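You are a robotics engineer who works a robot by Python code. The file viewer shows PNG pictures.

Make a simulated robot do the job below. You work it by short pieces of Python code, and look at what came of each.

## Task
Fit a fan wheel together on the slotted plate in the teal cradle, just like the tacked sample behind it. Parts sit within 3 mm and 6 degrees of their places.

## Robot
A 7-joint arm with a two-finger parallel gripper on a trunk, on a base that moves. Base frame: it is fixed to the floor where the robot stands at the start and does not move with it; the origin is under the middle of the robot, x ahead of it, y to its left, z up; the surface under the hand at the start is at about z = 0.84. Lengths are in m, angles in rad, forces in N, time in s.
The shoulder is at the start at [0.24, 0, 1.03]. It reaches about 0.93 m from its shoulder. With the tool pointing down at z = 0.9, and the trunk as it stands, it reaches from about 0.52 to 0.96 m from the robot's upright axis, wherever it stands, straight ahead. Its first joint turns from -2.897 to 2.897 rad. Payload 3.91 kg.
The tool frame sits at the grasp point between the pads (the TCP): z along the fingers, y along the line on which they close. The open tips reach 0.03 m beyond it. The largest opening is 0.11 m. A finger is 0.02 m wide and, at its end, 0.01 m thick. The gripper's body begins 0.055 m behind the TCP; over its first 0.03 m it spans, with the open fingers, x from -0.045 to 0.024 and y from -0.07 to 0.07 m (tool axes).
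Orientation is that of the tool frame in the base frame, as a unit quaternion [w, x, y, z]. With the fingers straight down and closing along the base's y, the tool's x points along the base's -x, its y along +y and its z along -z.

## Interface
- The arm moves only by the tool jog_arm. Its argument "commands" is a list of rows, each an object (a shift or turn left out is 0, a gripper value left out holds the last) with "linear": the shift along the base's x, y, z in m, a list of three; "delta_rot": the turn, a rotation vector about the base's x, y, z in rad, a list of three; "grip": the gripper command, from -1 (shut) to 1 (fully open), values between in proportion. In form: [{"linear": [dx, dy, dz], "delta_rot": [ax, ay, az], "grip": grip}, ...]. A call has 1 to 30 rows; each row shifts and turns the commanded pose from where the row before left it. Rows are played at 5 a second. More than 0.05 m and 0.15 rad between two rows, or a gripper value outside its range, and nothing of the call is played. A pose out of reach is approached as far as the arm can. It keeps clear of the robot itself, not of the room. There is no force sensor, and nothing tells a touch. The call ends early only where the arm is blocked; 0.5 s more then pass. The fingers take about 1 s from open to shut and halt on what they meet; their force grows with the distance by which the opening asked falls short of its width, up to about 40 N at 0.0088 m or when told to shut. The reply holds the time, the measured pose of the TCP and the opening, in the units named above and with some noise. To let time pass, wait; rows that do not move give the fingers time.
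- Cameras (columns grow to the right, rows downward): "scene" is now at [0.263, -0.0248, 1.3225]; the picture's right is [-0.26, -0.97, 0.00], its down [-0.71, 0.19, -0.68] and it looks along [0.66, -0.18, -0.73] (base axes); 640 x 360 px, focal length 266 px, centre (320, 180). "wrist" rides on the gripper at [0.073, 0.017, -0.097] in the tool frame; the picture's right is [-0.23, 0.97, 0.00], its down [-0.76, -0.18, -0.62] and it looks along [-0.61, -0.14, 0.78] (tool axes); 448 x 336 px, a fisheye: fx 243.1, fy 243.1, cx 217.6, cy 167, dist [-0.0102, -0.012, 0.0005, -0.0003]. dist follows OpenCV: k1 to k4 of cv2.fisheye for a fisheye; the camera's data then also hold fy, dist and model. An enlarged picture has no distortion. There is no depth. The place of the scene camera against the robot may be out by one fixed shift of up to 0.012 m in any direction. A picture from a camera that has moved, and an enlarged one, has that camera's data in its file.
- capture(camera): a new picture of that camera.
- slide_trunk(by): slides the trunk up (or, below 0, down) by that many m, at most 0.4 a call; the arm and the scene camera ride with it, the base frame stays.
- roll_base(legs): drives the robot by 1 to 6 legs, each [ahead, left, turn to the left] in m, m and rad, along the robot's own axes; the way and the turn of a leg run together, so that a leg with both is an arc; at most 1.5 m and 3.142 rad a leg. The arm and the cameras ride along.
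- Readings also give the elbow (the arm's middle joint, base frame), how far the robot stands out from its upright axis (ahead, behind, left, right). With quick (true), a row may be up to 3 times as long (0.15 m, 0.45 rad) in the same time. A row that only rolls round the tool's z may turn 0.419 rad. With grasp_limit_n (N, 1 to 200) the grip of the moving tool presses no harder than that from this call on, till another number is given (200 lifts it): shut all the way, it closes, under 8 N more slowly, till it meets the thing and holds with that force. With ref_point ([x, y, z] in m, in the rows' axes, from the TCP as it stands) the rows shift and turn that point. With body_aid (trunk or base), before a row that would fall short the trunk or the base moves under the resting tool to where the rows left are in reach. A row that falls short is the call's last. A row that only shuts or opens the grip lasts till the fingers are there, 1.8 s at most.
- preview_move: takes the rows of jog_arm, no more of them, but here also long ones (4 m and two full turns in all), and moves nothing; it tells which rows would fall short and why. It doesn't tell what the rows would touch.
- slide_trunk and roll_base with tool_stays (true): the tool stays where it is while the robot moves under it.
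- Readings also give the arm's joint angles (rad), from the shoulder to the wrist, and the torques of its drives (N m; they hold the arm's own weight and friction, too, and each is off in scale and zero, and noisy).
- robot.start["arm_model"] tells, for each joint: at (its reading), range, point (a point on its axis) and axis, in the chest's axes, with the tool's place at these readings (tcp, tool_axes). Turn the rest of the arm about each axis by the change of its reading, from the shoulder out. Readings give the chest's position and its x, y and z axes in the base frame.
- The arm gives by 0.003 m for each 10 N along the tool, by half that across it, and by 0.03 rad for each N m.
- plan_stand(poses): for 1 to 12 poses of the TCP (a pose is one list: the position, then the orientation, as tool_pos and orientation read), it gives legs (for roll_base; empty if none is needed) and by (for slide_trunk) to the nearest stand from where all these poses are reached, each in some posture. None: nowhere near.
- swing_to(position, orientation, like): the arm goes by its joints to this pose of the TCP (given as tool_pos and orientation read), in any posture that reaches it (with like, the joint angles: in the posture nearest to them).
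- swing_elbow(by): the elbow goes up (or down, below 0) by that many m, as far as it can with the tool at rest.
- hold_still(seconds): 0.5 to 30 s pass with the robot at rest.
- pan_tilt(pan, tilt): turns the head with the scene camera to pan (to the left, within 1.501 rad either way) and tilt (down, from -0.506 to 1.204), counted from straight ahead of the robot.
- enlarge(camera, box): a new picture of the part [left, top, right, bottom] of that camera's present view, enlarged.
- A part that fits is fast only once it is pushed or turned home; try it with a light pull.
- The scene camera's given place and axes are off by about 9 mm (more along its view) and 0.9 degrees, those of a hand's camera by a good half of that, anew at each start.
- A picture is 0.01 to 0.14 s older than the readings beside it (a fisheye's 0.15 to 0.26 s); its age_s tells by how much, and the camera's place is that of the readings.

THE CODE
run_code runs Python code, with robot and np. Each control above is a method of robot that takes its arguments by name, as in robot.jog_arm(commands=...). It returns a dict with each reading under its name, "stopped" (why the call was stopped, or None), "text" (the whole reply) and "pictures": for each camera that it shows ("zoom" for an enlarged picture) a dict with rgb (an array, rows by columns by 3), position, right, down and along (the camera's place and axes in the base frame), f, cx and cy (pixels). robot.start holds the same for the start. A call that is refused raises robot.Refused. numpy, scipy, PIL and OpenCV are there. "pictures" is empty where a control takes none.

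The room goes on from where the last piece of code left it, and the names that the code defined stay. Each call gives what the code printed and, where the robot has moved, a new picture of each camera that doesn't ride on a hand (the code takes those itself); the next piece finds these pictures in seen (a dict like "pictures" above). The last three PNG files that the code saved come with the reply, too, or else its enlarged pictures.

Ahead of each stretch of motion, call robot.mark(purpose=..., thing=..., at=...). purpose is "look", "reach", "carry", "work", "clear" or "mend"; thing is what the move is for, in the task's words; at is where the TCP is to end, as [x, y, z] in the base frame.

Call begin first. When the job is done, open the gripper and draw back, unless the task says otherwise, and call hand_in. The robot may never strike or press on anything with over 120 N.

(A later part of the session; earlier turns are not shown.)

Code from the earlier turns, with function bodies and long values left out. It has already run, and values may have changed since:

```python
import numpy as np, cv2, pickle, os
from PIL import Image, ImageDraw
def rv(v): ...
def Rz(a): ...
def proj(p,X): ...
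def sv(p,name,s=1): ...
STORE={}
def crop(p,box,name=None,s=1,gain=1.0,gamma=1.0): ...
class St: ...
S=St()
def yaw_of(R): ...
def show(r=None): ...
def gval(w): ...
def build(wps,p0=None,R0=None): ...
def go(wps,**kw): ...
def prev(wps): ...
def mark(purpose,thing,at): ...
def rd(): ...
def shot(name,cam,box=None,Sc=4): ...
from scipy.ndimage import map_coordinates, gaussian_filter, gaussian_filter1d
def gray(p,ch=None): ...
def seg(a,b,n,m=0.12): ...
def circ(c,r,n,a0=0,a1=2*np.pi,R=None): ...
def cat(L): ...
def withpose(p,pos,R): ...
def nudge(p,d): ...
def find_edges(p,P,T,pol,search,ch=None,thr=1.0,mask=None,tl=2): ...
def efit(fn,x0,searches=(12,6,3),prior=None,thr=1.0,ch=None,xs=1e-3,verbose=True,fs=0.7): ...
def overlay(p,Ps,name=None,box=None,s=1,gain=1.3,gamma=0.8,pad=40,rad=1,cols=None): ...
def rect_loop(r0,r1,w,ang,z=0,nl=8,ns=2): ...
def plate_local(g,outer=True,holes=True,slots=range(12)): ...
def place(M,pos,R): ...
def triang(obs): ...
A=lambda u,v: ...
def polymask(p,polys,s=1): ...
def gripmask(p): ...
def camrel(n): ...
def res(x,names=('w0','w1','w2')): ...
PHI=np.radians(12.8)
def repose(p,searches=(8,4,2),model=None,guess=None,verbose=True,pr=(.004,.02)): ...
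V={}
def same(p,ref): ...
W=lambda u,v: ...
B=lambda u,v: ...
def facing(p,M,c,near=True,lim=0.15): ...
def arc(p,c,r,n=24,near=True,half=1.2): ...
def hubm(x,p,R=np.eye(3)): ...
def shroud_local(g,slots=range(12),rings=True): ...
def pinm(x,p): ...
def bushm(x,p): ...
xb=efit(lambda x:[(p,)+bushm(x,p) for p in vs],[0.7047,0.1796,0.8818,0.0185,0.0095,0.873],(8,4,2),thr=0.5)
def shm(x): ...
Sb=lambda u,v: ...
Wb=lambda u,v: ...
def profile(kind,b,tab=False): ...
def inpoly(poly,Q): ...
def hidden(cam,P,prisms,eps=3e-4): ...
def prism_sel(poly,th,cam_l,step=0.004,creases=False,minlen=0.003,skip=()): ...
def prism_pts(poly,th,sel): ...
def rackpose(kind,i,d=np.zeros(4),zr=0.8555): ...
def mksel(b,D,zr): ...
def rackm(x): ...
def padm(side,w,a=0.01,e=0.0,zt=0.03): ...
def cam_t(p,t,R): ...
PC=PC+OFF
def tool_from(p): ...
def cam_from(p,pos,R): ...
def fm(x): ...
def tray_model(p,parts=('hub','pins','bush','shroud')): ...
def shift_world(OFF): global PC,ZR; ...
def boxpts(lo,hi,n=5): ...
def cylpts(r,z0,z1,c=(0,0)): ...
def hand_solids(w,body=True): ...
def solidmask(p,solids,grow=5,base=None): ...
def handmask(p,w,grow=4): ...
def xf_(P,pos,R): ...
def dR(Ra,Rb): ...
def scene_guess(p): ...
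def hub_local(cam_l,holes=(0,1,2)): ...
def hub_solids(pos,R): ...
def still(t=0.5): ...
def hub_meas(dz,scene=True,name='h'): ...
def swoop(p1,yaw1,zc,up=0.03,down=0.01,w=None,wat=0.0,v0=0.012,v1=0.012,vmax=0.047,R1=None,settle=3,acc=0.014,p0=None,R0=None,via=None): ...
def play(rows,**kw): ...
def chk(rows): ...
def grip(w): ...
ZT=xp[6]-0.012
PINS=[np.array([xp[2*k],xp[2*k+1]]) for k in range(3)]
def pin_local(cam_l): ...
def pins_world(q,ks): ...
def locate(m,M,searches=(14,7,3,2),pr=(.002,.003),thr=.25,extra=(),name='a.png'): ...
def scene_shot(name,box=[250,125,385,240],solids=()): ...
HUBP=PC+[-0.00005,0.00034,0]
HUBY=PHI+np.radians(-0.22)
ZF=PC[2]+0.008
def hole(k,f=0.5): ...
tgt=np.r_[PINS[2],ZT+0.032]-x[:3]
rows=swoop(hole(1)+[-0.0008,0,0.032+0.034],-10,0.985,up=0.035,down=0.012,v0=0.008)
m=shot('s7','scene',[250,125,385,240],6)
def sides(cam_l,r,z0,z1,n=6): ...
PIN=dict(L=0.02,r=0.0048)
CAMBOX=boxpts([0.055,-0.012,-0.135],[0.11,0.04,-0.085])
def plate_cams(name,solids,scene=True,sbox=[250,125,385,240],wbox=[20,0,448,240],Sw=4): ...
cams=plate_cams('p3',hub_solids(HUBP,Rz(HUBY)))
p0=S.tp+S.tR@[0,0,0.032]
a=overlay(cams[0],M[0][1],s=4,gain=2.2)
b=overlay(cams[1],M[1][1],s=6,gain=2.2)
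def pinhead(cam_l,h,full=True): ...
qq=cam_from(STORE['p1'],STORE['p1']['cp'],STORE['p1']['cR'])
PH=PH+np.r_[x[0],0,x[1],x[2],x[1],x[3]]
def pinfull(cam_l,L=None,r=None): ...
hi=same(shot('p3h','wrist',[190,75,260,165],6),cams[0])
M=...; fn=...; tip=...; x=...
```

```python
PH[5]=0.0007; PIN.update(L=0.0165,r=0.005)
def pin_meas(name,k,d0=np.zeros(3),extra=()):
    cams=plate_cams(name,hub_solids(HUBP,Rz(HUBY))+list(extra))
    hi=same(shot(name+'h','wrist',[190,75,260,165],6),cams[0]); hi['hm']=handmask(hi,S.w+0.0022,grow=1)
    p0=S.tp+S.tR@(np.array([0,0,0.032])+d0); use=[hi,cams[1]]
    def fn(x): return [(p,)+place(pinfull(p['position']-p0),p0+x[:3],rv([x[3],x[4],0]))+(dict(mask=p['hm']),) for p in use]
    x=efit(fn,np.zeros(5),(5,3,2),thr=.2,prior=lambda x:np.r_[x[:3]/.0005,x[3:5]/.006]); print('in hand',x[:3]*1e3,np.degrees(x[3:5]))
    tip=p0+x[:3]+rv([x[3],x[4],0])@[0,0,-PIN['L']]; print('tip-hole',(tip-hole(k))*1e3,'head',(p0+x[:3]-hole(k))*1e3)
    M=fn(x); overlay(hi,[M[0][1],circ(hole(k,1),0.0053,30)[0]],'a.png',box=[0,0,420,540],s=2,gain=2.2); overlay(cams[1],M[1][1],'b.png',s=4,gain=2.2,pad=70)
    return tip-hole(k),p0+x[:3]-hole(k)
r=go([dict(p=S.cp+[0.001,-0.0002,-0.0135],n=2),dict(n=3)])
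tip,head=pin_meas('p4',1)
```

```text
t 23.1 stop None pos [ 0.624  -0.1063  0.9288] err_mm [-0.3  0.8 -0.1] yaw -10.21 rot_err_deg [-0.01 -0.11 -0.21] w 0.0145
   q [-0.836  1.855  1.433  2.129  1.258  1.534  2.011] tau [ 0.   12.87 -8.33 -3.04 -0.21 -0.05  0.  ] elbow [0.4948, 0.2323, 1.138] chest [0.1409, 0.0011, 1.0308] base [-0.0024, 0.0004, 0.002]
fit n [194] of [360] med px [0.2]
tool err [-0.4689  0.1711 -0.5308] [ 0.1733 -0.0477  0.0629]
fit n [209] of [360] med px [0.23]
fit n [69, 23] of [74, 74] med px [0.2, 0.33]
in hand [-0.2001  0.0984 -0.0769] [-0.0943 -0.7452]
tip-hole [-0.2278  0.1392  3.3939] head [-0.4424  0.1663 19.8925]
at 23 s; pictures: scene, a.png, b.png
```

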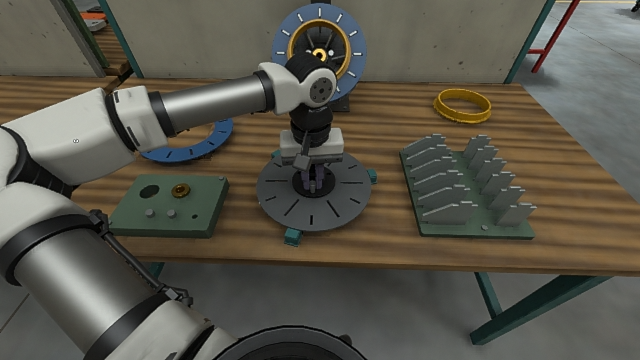

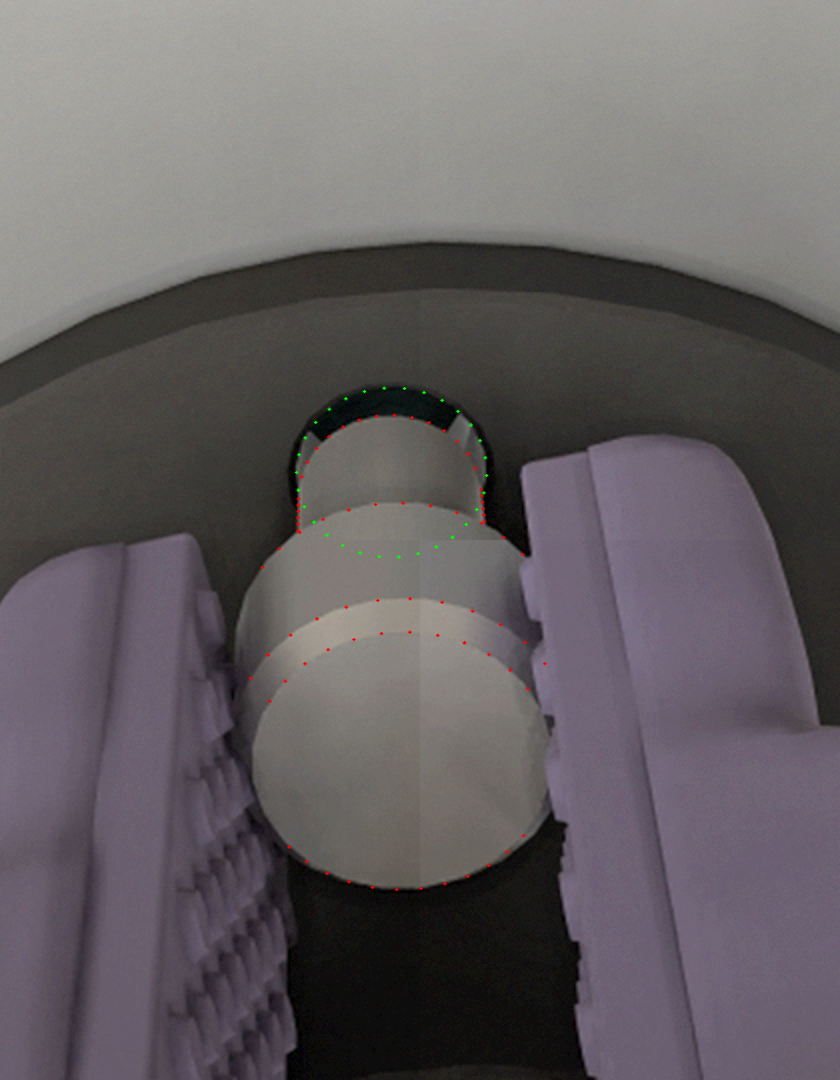

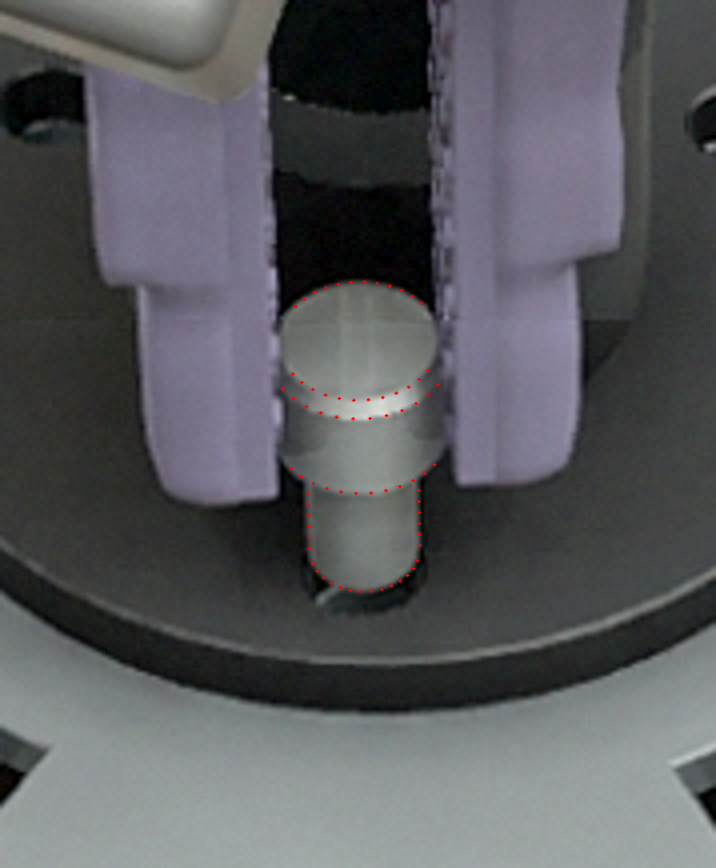

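```python
p1=S.cp+[0.0003,-0.00015,-0.002]; p2=np.r_[p1[:2],S.cp[2]-head[2]-0.0008]
mark('work','pin',p2)
r=go([dict(p=p1,n=1),dict(p=p2,n=5),dict(n=3)])
def pin_seat(name,k,extra=()):
    cams=plate_cams(name,hub_solids(HUBP,Rz(HUBY))+list(extra),scene=False)
    hi=same(shot(name+'h','wrist',[190,75,260,165],6),cams[0]); hi['hm']=handmask(hi,S.w+0.0022,grow=1)
    p0=hole(k); print('tcp over flange',(S.tp-p0)*1e3)
    fn=lambda x:[(hi,)+place(cat(pinhead(hi['position']-p0,PH)),p0+x[:3],np.eye(3))+(dict(mask=hi['hm']),)]
    x=efit(fn,np.zeros(3),(10,5,3,2),thr=.2,prior=lambda x:x[:2]/.0002); print('pin off',x*1e3)
    overlay(hi,fn(x)[0][1],'a.png',box=[0,0,420,540],s=2,gain=2.2); return x
pin_seat('p5',1)
```

```text
t 25.0 stop None pos [ 0.6246 -0.1076  0.9099] err_mm [-0.  -0.4  1.7] yaw -10.21 rot_err_deg [-0.01 -0.11 -0.21] w 0.0145
   q [-0.831  1.834  1.475  2.142  1.299  1.508  2.002] tau [ 0.11 12.84 -7.13 -2.42 -0.12 -0.09 -0.01] elbow [0.5005, 0.234, 1.1286] chest [0.1408, 0.0011, 1.0309] base [-0.0024, 0.0004, 0.002]
fit n [163] of [360] med px [0.19]
tool err [-0.1283  0.2521  1.0065] [ 0.1194 -0.0217  0.0468]
tcp over flange [ 0.3717 -0.0979 32.814 ]
fit n [44] of [48] med px [0.26]
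pin off [0.1243 0.0625 0.5958]
at 25 s; pictures: scene, a.png
```

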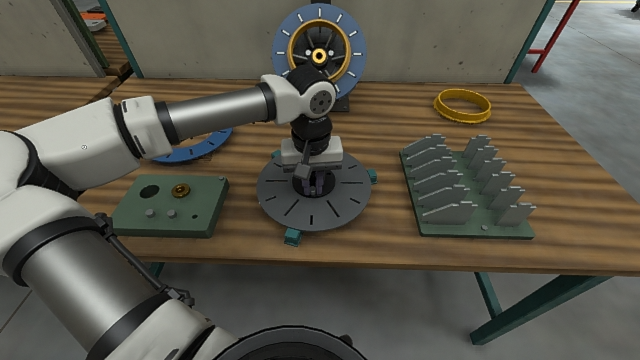

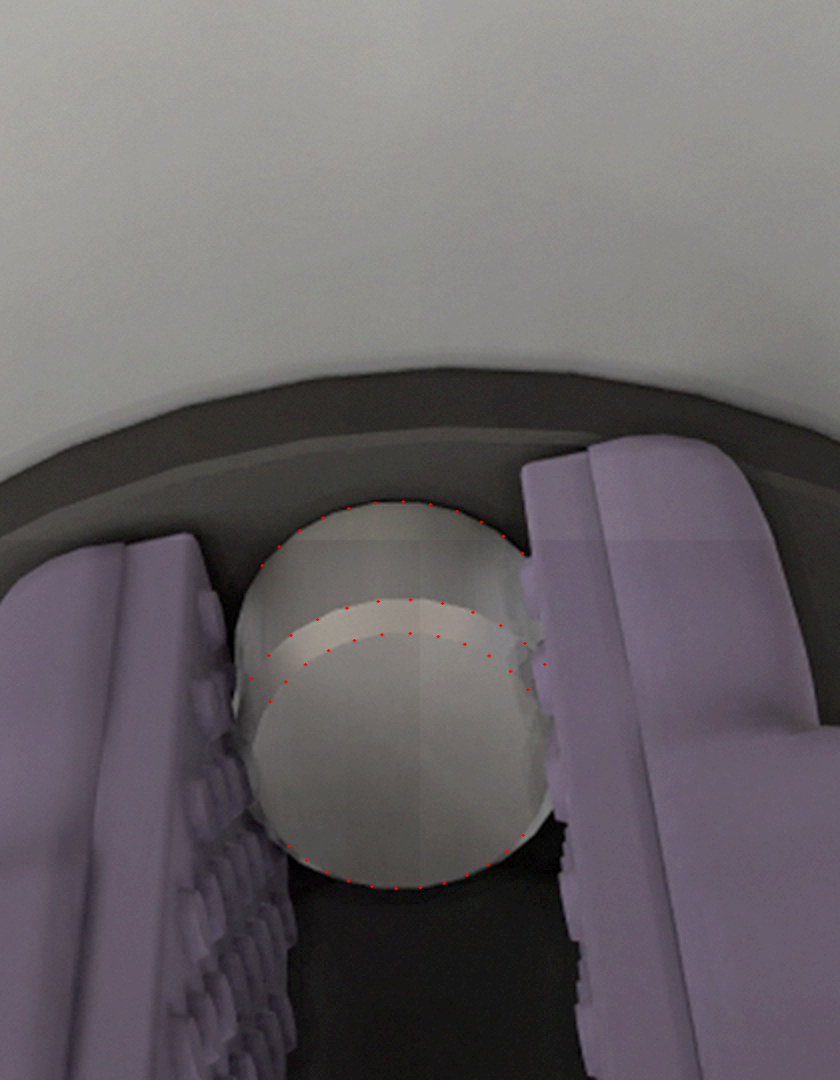

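```python
mark('clear','pin',S.cp+[0,0,0.04])
play(grip(0.028))
mark('reach','pin',np.r_[PINS[1],ZT+0.032])
rows=swoop(np.r_[PINS[1]-[0,0.001],ZT+0.052],20,0.975,up=0.04,down=0.008)
if chk(rows): play(rows)
m=shot('p6','wrist',[60,0,400,240],5)
def pin_local(cam_l): return cat(pinhead(cam_l,PH))
q,x=locate(m,lambda q:pins_world(q,(0,1)))
s=scene_shot('s8',solids=hub_solids(HUBP,Rz(HUBY)))
def hub_scene(s,holes,pins,name='b.png'):
    M=hub_local(Rz(PHI).T@(s['position']-PC),holes); one=np.ones_like(s['mask'])
    fn=lambda x:[(s,)+place(M,PC+[x[0],x[1],0],Rz(PHI+x[2]))+(dict(mask=solidmask(s,[cylpts(.008,ZF,ZF+.012,hole(k)) for k in pins])),)]
    xx=efit(fn,np.zeros(3),(4,3,2),thr=.2,prior=lambda x:x[2:]/.02); print('hub',xx[:2]*1e3,np.degrees(xx[2])); Ps=[fn(xx)[0][1]]
    for k in pins:
        f2=lambda x:[(s,)+place(cat(pinhead(s['position']-hole(k),PH)),hole(k)+x,np.eye(3))+(dict(mask=one),)]
        y=efit(f2,np.zeros(3),(4,3,2),thr=.3,prior=lambda x:x[:2]/.0002); print('pin',k,y*1e3); Ps.append(f2(y)[0][1])
    overlay(s,Ps,name,s=3,gain=2.2); return xx
xx=hub_scene(s,(2,),(1,))
```

```text
t 25.8 stop None pos [ 0.6229 -0.1075  0.9088] err_mm [-1.7 -0.3  0.6] yaw -10.21 rot_err_deg [-0.01 -0.11 -0.21] w 0.0284
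   q [-0.831  1.833  1.477  2.142  1.302  1.506  2.002] tau [-0.24 13.28 -8.34 -2.48 -0.21 -0.09 -0.04] elbow [0.4999, 0.232, 1.127] chest [0.1409, 0.0011, 1.0308] base [-0.0024, 0.0004, 0.002]
13 rows: every row is in reach
t 28.5 stop None pos [0.6427 0.1842 0.9251] err_mm [-0.7 -0.7  2.1] yaw 19.7 rot_err_deg [ 0.21  0.15 -0.3 ] w 0.0284
   q [-1.442  1.768  1.431  1.976  1.333  1.623  2.241] tau [ 0.07 15.35 -8.83 -2.29 -0.2  -0.1  -0.03] elbow [0.3208, 0.3483, 1.1041] chest [0.1407, -0.0009, 1.0289] base [-0.0024, 0.0004, 0.002]
fit n [48] of [96] med px [0.31]
tool err mm [-0.0742  1.3109  1.0673] deg [-0.0233  0.1497  0.    ]
fit n [294] of [360] med px [0.22]
fit n [158] of [166] med px [0.24]
hub [0.0256 0.3289] -0.47711410085946376
fit n [47] of [48] med px [0.1]
pin 1 [0.0334 0.154  0.7957]
at 29 s; pictures: scene, a.png, b.png
```

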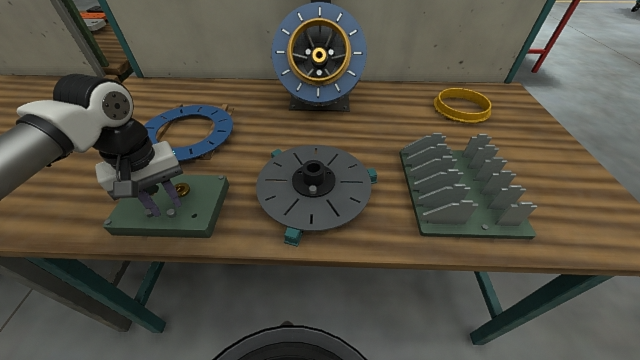

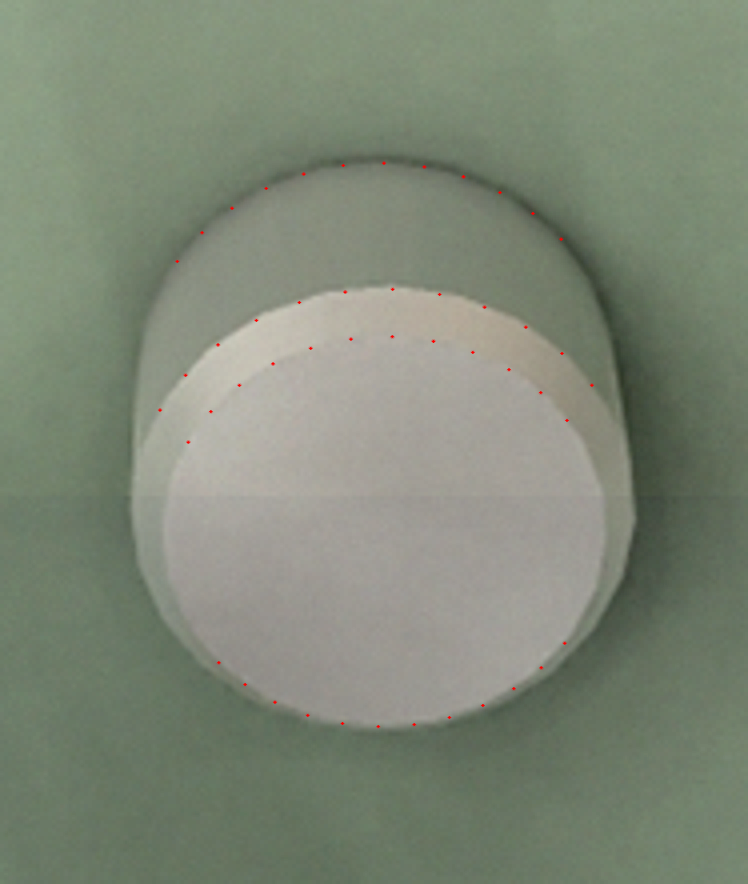

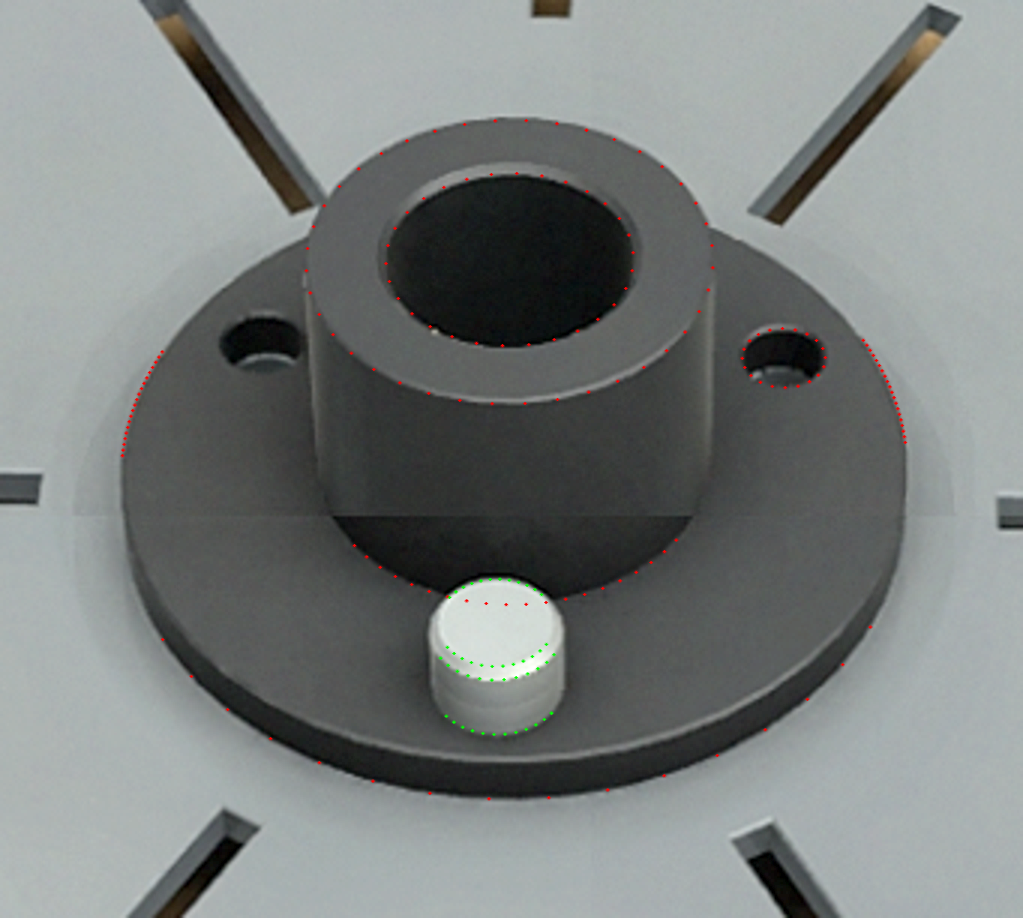

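```python
tgt=np.r_[PINS[1],ZT+0.0325]-x[:3]*[1,1,0.7]
mark('reach','pin',tgt)
r=go([dict(p=tgt+[0,0,0.008],n=1),dict(p=tgt,n=1),dict(w=0.0,n=1)])
mark('carry','pin',hole(0)+[0,0,0.032])
rows=swoop(hole(0)+[0,0,0.0325+0.023],42.8,0.985,up=0.03,down=0.025,v0=0.008,v1=0.008)
if chk(rows): play(rows)
PINSOL=lambda ks:[cylpts(.0085,ZF,ZF+.013,hole(k)) for k in ks]
tip,head=pin_meas('p7',0,extra=PINSOL([1]))
sv(V['p7w'],'c.png',0.8)
```

```text
t 30.0 stop None pos [0.643  0.1849 0.9032] err_mm [-0.5  0.3  0.5] yaw 19.7 rot_err_deg [ 0.19  0.27 -0.3 ] w 0.0143
   q [-1.44   1.744  1.468  1.993  1.372  1.597  2.232] tau [ 0.22 14.52 -8.58 -2.18 -0.26 -0.13 -0.01] elbow [0.318, 0.3461, 1.0953] chest [0.1407, -0.0009, 1.0289] base [-0.0024, 0.0004, 0.002]
14 rows: every row is in reach
t 32.9 stop None pos [ 0.6904 -0.0921  0.9323] err_mm [ 0.1 -0.1  0.4] yaw 42.56 rot_err_deg [-0.11 -0.04 -0.24] w 0.0143
   q [-0.794  1.894  1.51   1.915  1.244  1.515  1.276] tau [ 0.36 14.54 -8.75 -3.33 -0.2  -0.08  0.02] elbow [0.505, 0.2171, 1.1466] chest [0.1409, 0.0001, 1.029] base [-0.0024, 0.0004, 0.002]
fit n [125] of [360] med px [0.28]
tool err [0.9461 0.0958 0.0692] [-0.1256  0.2267 -0.0535]
fit n [263] of [360] med px [0.22]
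fit n [41, 14] of [74, 74] med px [0.63, 0.95]
in hand [-0.0133  0.1958  0.01  ] [ 0.4505 -0.385 ]
tip-hole [0.917  0.3512 7.0804] head [ 0.8061  0.2215 23.5795]
at 33 s; pictures: scene, a.png, b.png, c.png
```

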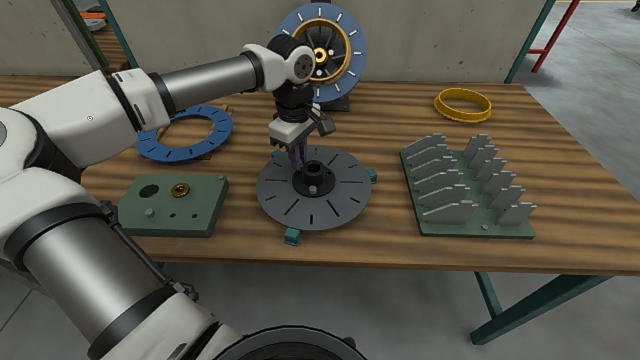

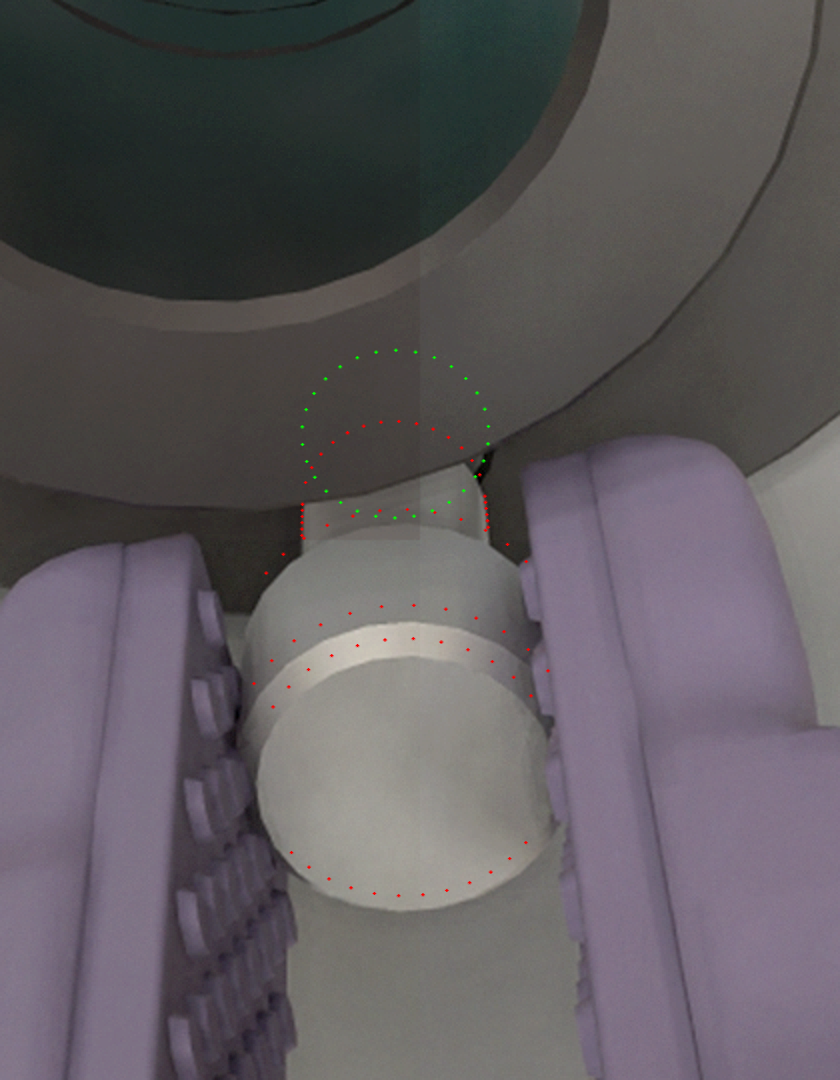

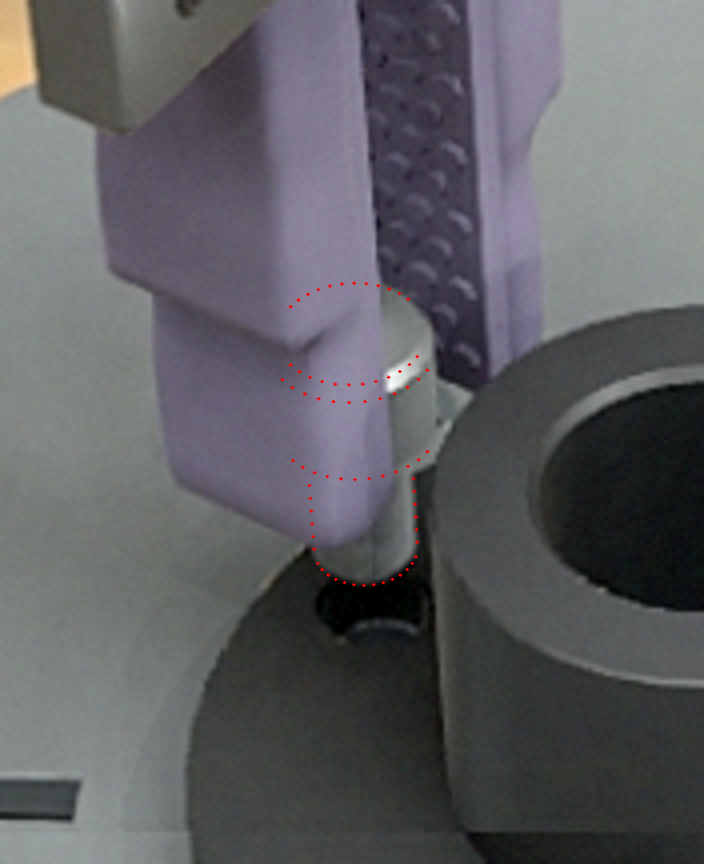

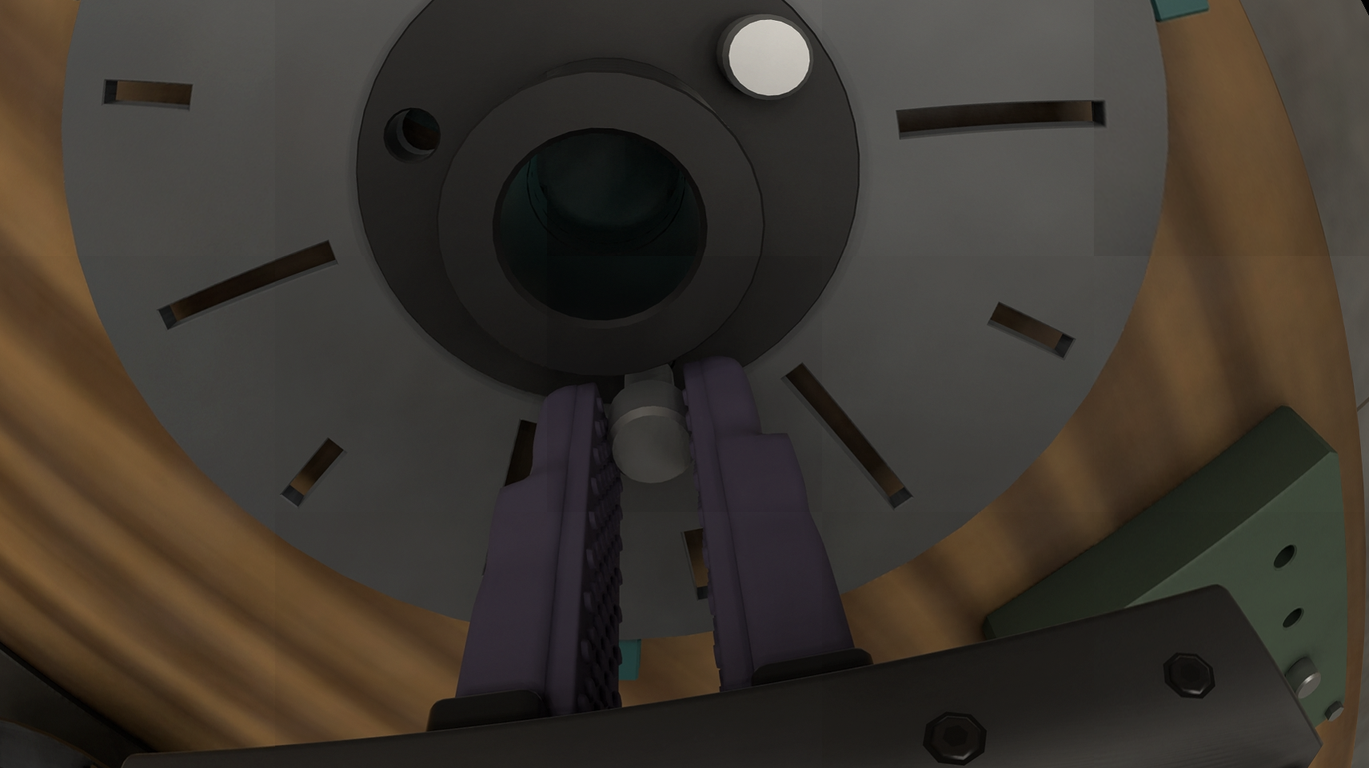

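```python
lib8=r'''
def escore(p,P,T,mask=None,cap=4.0):
    g=gray(p); uv=proj(p,P); t=proj(p,P+T*1e-4)-uv; t/=np.linalg.norm(t,axis=1)[:,None]; n=np.c_[-t[:,1],t[:,0]]
    f=lambda X:map_coordinates(g,[X[:,1]-.5,X[:,0]-.5],order=1,mode='nearest')
    d=np.minimum(np.abs(f(uv+n*1.5)-f(uv-n*1.5))/3,cap)
    H,W=g.shape; ok=(uv[:,0]>2)&(uv[:,1]>2)&(uv[:,0]<W-2)&(uv[:,1]<H-2)
    if mask is not None: ui=np.clip(uv.astype(int),0,[W-1,H-1]); ok&=mask[ui[:,1],ui[:,0]]
    return (np.sqrt(d)*ok).sum()
def coarse(fn,x0,grid):
    import itertools
    best=None
    for vals in itertools.product(*grid.values()):
        x=np.array(x0,float); x[list(grid)]+=vals
        sc=sum(escore(v[0],v[1],v[2],(v[4] if len(v)>4 else {}).get('mask',v[0].get('mask'))) for v in fn(x))
        if best is None or sc>best[0]: best=(sc,x)
    return best[1]
'''
open('lib8.py','w').write(lib8); exec(lib8)
def pin_fit(name,k):
    cams=[V[name+'w'],V[name+'s']]; hi=same(STORE[name+'h'],cams[0]); hi['hm']=handmask(hi,S.w+0.0022,grow=1)
    p0=S.tp+S.tR@np.array([0,0,0.032]); use=[hi,cams[1]]; mk=[]
    for p in use:
        d=p['position'][:2]-HUBP[:2]; behind=np.dot(d/np.linalg.norm(d),hole(k)[:2]-HUBP[:2])<0.01
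        mk.append(solidmask(p,hub_solids(HUBP,Rz(HUBY))[1:] if behind else [],grow=3,base=p['hm']))
    Ms=[pinfull(p['position']-p0) for p in use]
    def fn(x): return [(p,)+place(M,p0+S.tR@x[:3],rv([x[3],x[4],0]))+(dict(mask=m_),) for p,M,m_ in zip(use,Ms,mk)]
    x0=coarse(fn,np.zeros(5),{0:np.arange(-2,2.1,.2)*1e-3,1:np.arange(-.4,.5,.2)*1e-3,2:np.arange(-1,1.1,.5)*1e-3})
    x=efit(fn,x0,(3,2),thr=.2,prior=lambda x:np.r_[x[:3]/[.001,.0005,.0007],x[3:5]/.006]); print('in hand',x0[:3]*1e3,x[:3]*1e3,np.degrees(x[3:5]))
    hd=p0+S.tR@x[:3]; tip=hd+rv([x[3],x[4],0])@[0,0,-PIN['L']]; print('tip-hole',(tip-hole(k))*1e3,'head',(hd-hole(k))*1e3)
    M=fn(x); overlay(hi,[M[0][1],circ(hole(k,1),0.0053,30)[0]],'a.png',box=[0,0,420,540],s=2,gain=2.2); overlay(cams[1],[M[1][1],circ(hole(k,1),0.0053,30)[0]],'b.png',s=4,gain=2.2,pad=70)
    return tip-hole(k),hd-hole(k)
def pin_meas(name,k,extra=()):
    cams=plate_cams(name,hub_solids(HUBP,Rz(HUBY))+list(extra)); shot(name+'h','wrist',[190,75,260,165],6); return pin_fit(name,k)
tip,head=pin_fit('p7',0)
```

```text
fit n [55, 10] of [74, 74] med px [0.15, 0.2]
in hand [-1.2  0.   0.5] [-0.8099  0.0614 -0.1769] [0.0368 0.023 ]
tip-hole [1.3667 0.6315 7.2429] head [ 1.3733  0.6209 23.7429]
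at 33 s; pictures: a.png, b.png
```

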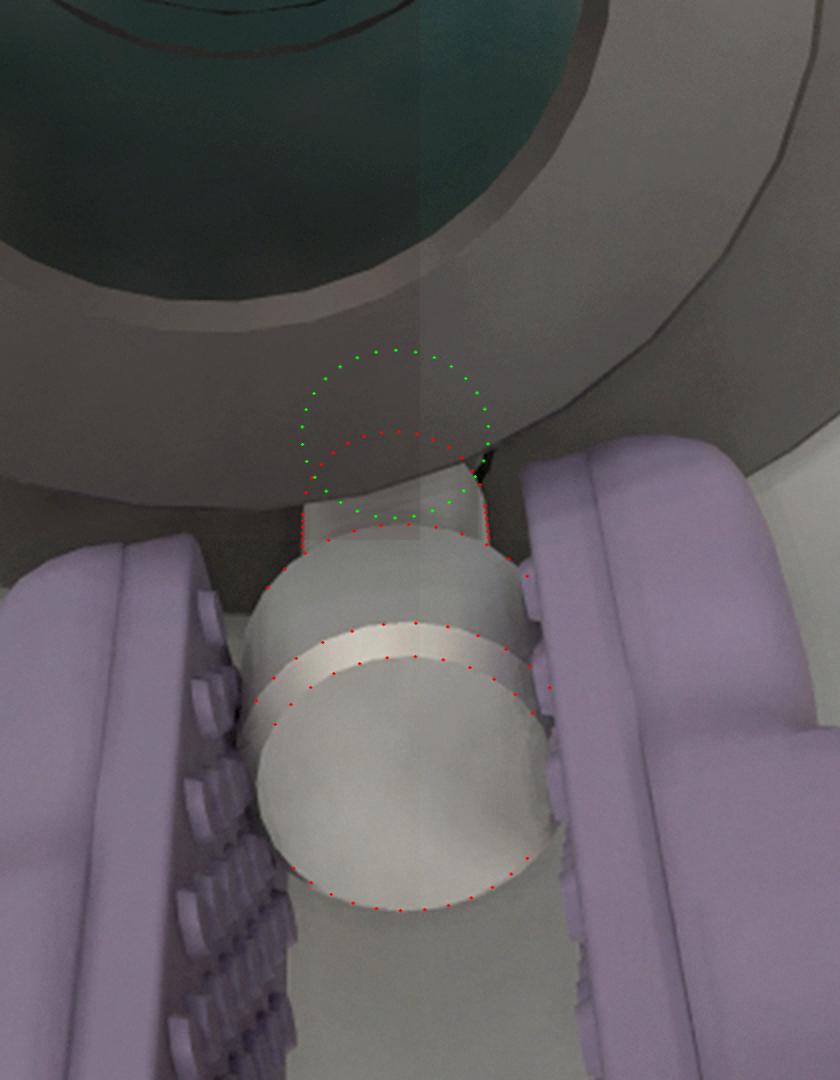

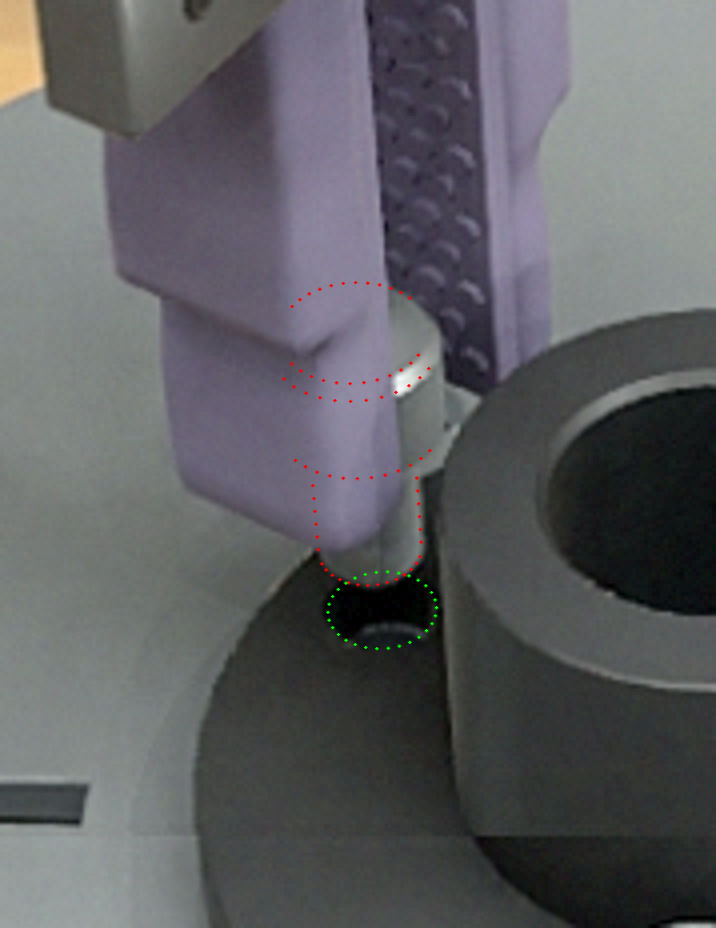

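```python
p1=S.cp+[-0.00125,-0.00045,-0.004]; p2=np.r_[p1[:2],S.cp[2]-head[2]-0.0004]
mark('work','pin',p2)
r=go([dict(p=p1,n=2),dict(p=p2,n=6),dict(n=3)])
pin_seat('p8',0,PINSOL([1]))
```

```text
t 35.2 stop None pos [ 0.6876 -0.091   0.9086] err_mm [-1.4  1.4  0.9] yaw 42.56 rot_err_deg [-0.11 -0.04 -0.24] w 0.0143
   q [-0.792  1.868  1.548  1.937  1.285  1.484  1.262] tau [ 0.28 14.2  -7.84 -2.5  -0.29 -0.17 -0.03] elbow [0.5062, 0.2188, 1.1346] chest [0.1407, 0.0001, 1.0291] base [-0.0024, 0.0004, 0.002]
fit n [126] of [360] med px [0.47]
tool err [0.5631 0.2179 0.8378] [-0.1065  0.1457 -0.0761]
tcp over flange [-0.6869 -0.2321 32.1949]
fit n [11] of [48] med px [0.22]
pin off [-0.0812  0.1553  0.2963]
at 35 s; pictures: scene, a.png
```

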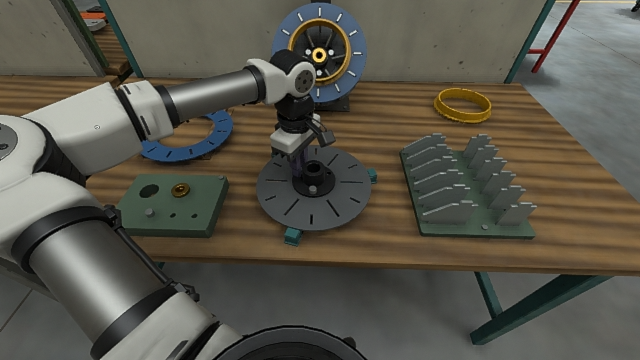

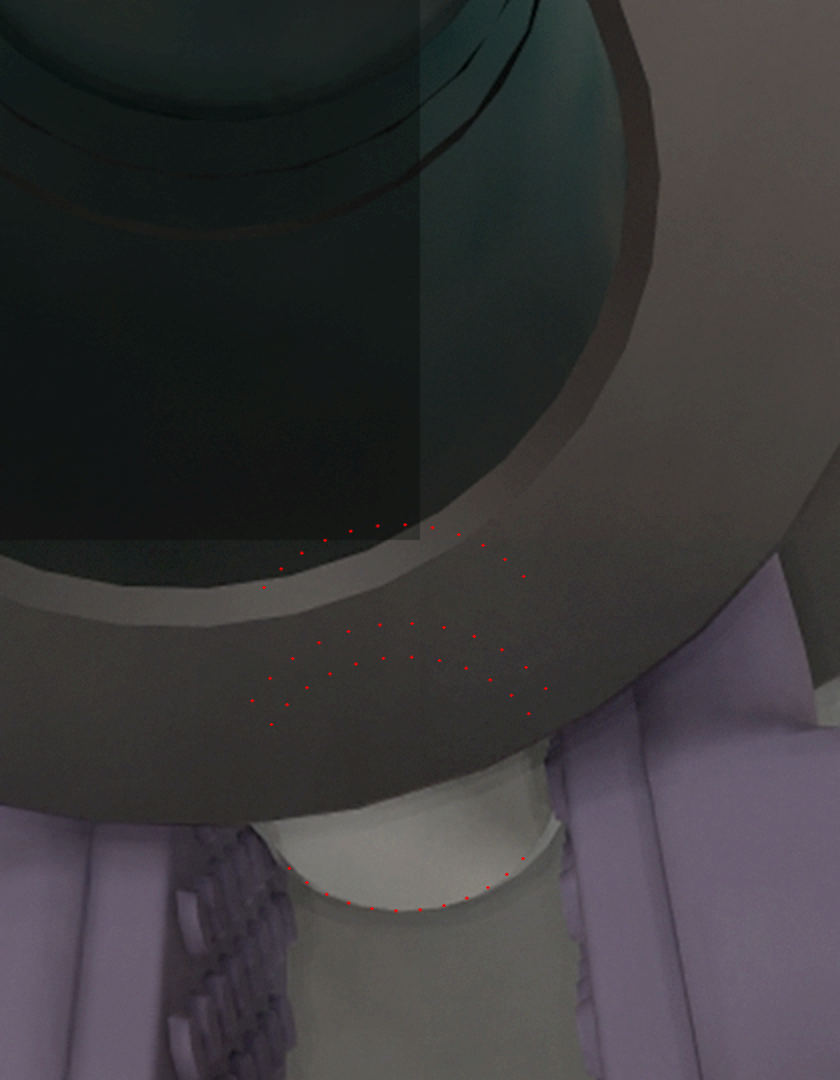

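```python
mark('clear','pin',S.cp+[0,0,0.04])
play(grip(0.028))
mark('reach','pin',np.r_[PINS[0],ZT+0.032])
rows=swoop(np.r_[PINS[0]-[0,0.001],ZT+0.052],72,0.975,up=0.04,down=0.008)
if chk(rows): play(rows)
m=shot('p9','wrist',[60,0,400,240],5)
def bush_tray(q): return bushm(xb,q)
def both(q):
    A=pins_world(q,(0,)); B_=bush_tray(q); return tuple(np.concatenate([A[i],B_[i]]) for i in range(3))
q,x=locate(m,both)
s=scene_shot('s9',solids=hub_solids(HUBP,Rz(HUBY)))
xx=hub_scene(s,(2,),(0,1))
```

```text
t 36.0 stop None pos [ 0.6884 -0.0913  0.9095] err_mm [-0.6  1.1  1.8] yaw 42.56 rot_err_deg [-0.11 -0.04 -0.24] w 0.0281
   q [-0.792  1.868  1.55   1.939  1.285  1.482  1.26 ] tau [-0.12 14.49 -8.6  -2.77 -0.2  -0.06 -0.04] elbow [0.5062, 0.2188, 1.1346] chest [0.1408, 0.0001, 1.029] base [-0.0024, 0.0004, 0.002]
14 rows: every row is in reach
t 38.9 stop None pos [0.6561 0.2281 0.9225] err_mm [-0.6  0.2 -0.5] yaw 72.02 rot_err_deg [-0.48  0.08  0.02] w 0.0281
   q [-1.459  1.773  1.47   1.871  1.344  1.604  1.459] tau [ 0.12 15.37 -9.06 -2.15 -0.19 -0.07 -0.03] elbow [0.3121, 0.3492, 1.1085] chest [0.1411, -0.0003, 1.0322] base [-0.0024, 0.0004, 0.002]
fit n [130] of [132] med px [0.48]
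tool err mm [-0.1254  0.4968  0.2051] deg [-0.1667 -0.0341  0.2461]
fit n [297] of [360] med px [0.21]
fit n [151] of [166] med px [0.26]
hub [0.009  0.3358] -0.4916939463982487
fit n [46] of [48] med px [0.12]
pin 0 [0.0317 0.182  0.0947]
fit n [47] of [48] med px [0.14]
pin 1 [0.0287 0.141  0.7818]
at 39 s; pictures: scene, a.png, b.png
```

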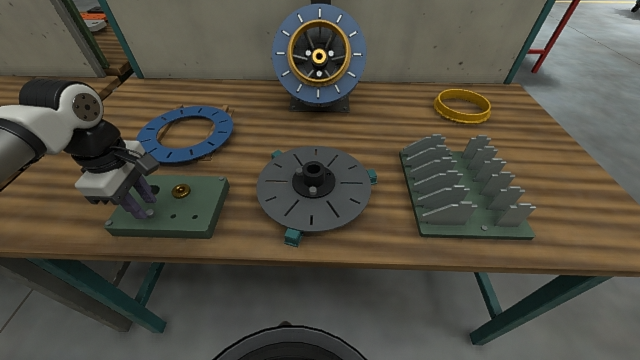

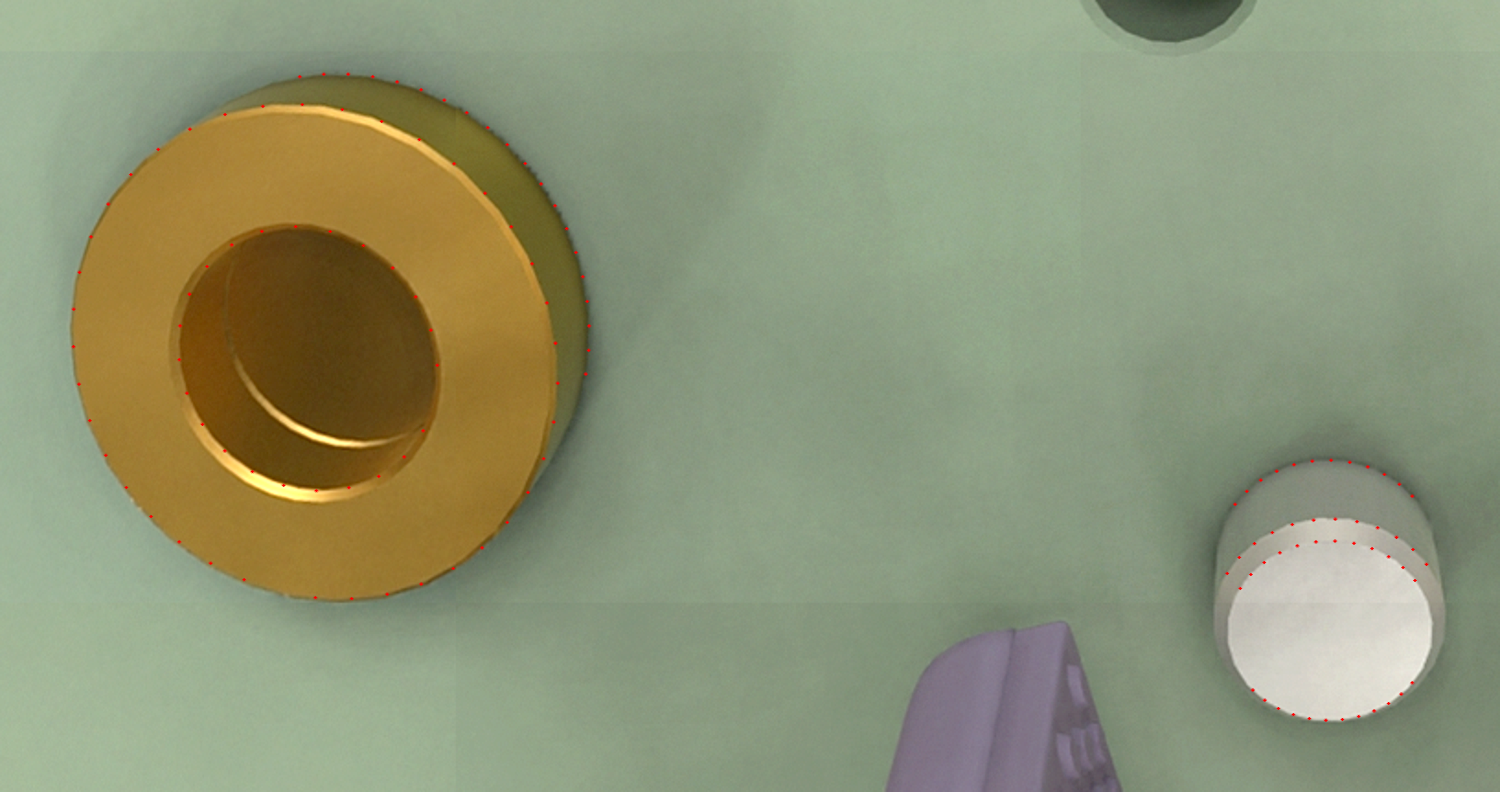

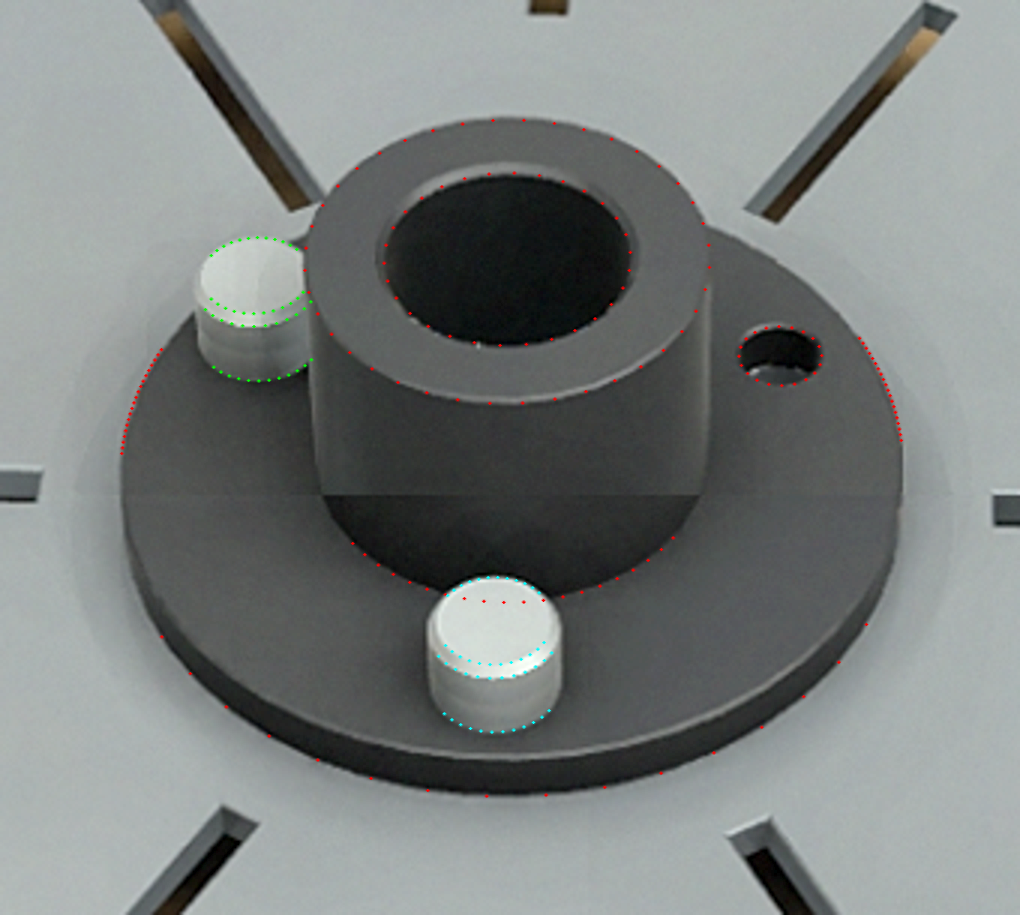

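```python
tgt=np.r_[PINS[0],ZT+0.0322]-x[:3]
mark('reach','pin',tgt)
r=go([dict(p=tgt+[0,0,0.008],n=1),dict(p=tgt,n=1),dict(w=0.0,n=1)])
mark('carry','pin',hole(2)+[0,0,0.032])
rows=swoop(hole(2)+[-0.0006,0,0.032+0.023],100,0.99,up=0.03,down=0.035,v0=0.008,v1=0.008)
if chk(rows): play(rows)
tip,head=pin_meas('p10',2,extra=PINSOL([0,1]))
sv(V['p10w'],'c.png',0.8)
```

```text
t 40.4 stop None pos [0.6551 0.2294 0.9036] err_mm [-1.7  1.   0.6] yaw 72.02 rot_err_deg [-0.09 -0.07  0.02] w 0.0144
   q [-1.459  1.751  1.503  1.885  1.379  1.578  1.45 ] tau [-0.08 14.88 -9.17 -2.07 -0.22 -0.1  -0.01] elbow [0.3123, 0.3483, 1.1014] chest [0.1411, -0.0003, 1.0322] base [-0.0024, 0.0004, 0.002]
16 rows: every row is in reach
t 43.7 stop None pos [ 0.6701 -0.1565  0.9334] err_mm [0.6 0.2 2. ] yaw 99.82 rot_err_deg [ 0.    0.   -0.18] w 0.0143
   q [-0.648  1.852  1.484  1.927  1.278  1.552  0.108] tau [ 0.08 14.89 -8.74 -2.81 -0.21 -0.08  0.  ] elbow [0.5348, 0.1781, 1.1337] chest [0.1397, 0.0012, 1.0297] base [-0.0024, 0.0004, 0.002]
fit n [165] of [360] med px [0.23]
tool err [ 0.5005  0.1913 -0.4779] [-0.1985  0.1566  0.0313]
fit n [265] of [360] med px [0.25]
fit n [71, 15] of [74, 74] med px [0.23, 0.28]
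in hand [-0.4  0.   0.5] [-0.1124  0.053  -0.2748] [0.2717 0.1756]
tip-hole [-0.3085  0.261   6.2973] head [-0.2579  0.1828 22.797 ]
at 44 s; pictures: scene, a.png, b.png, c.png
```

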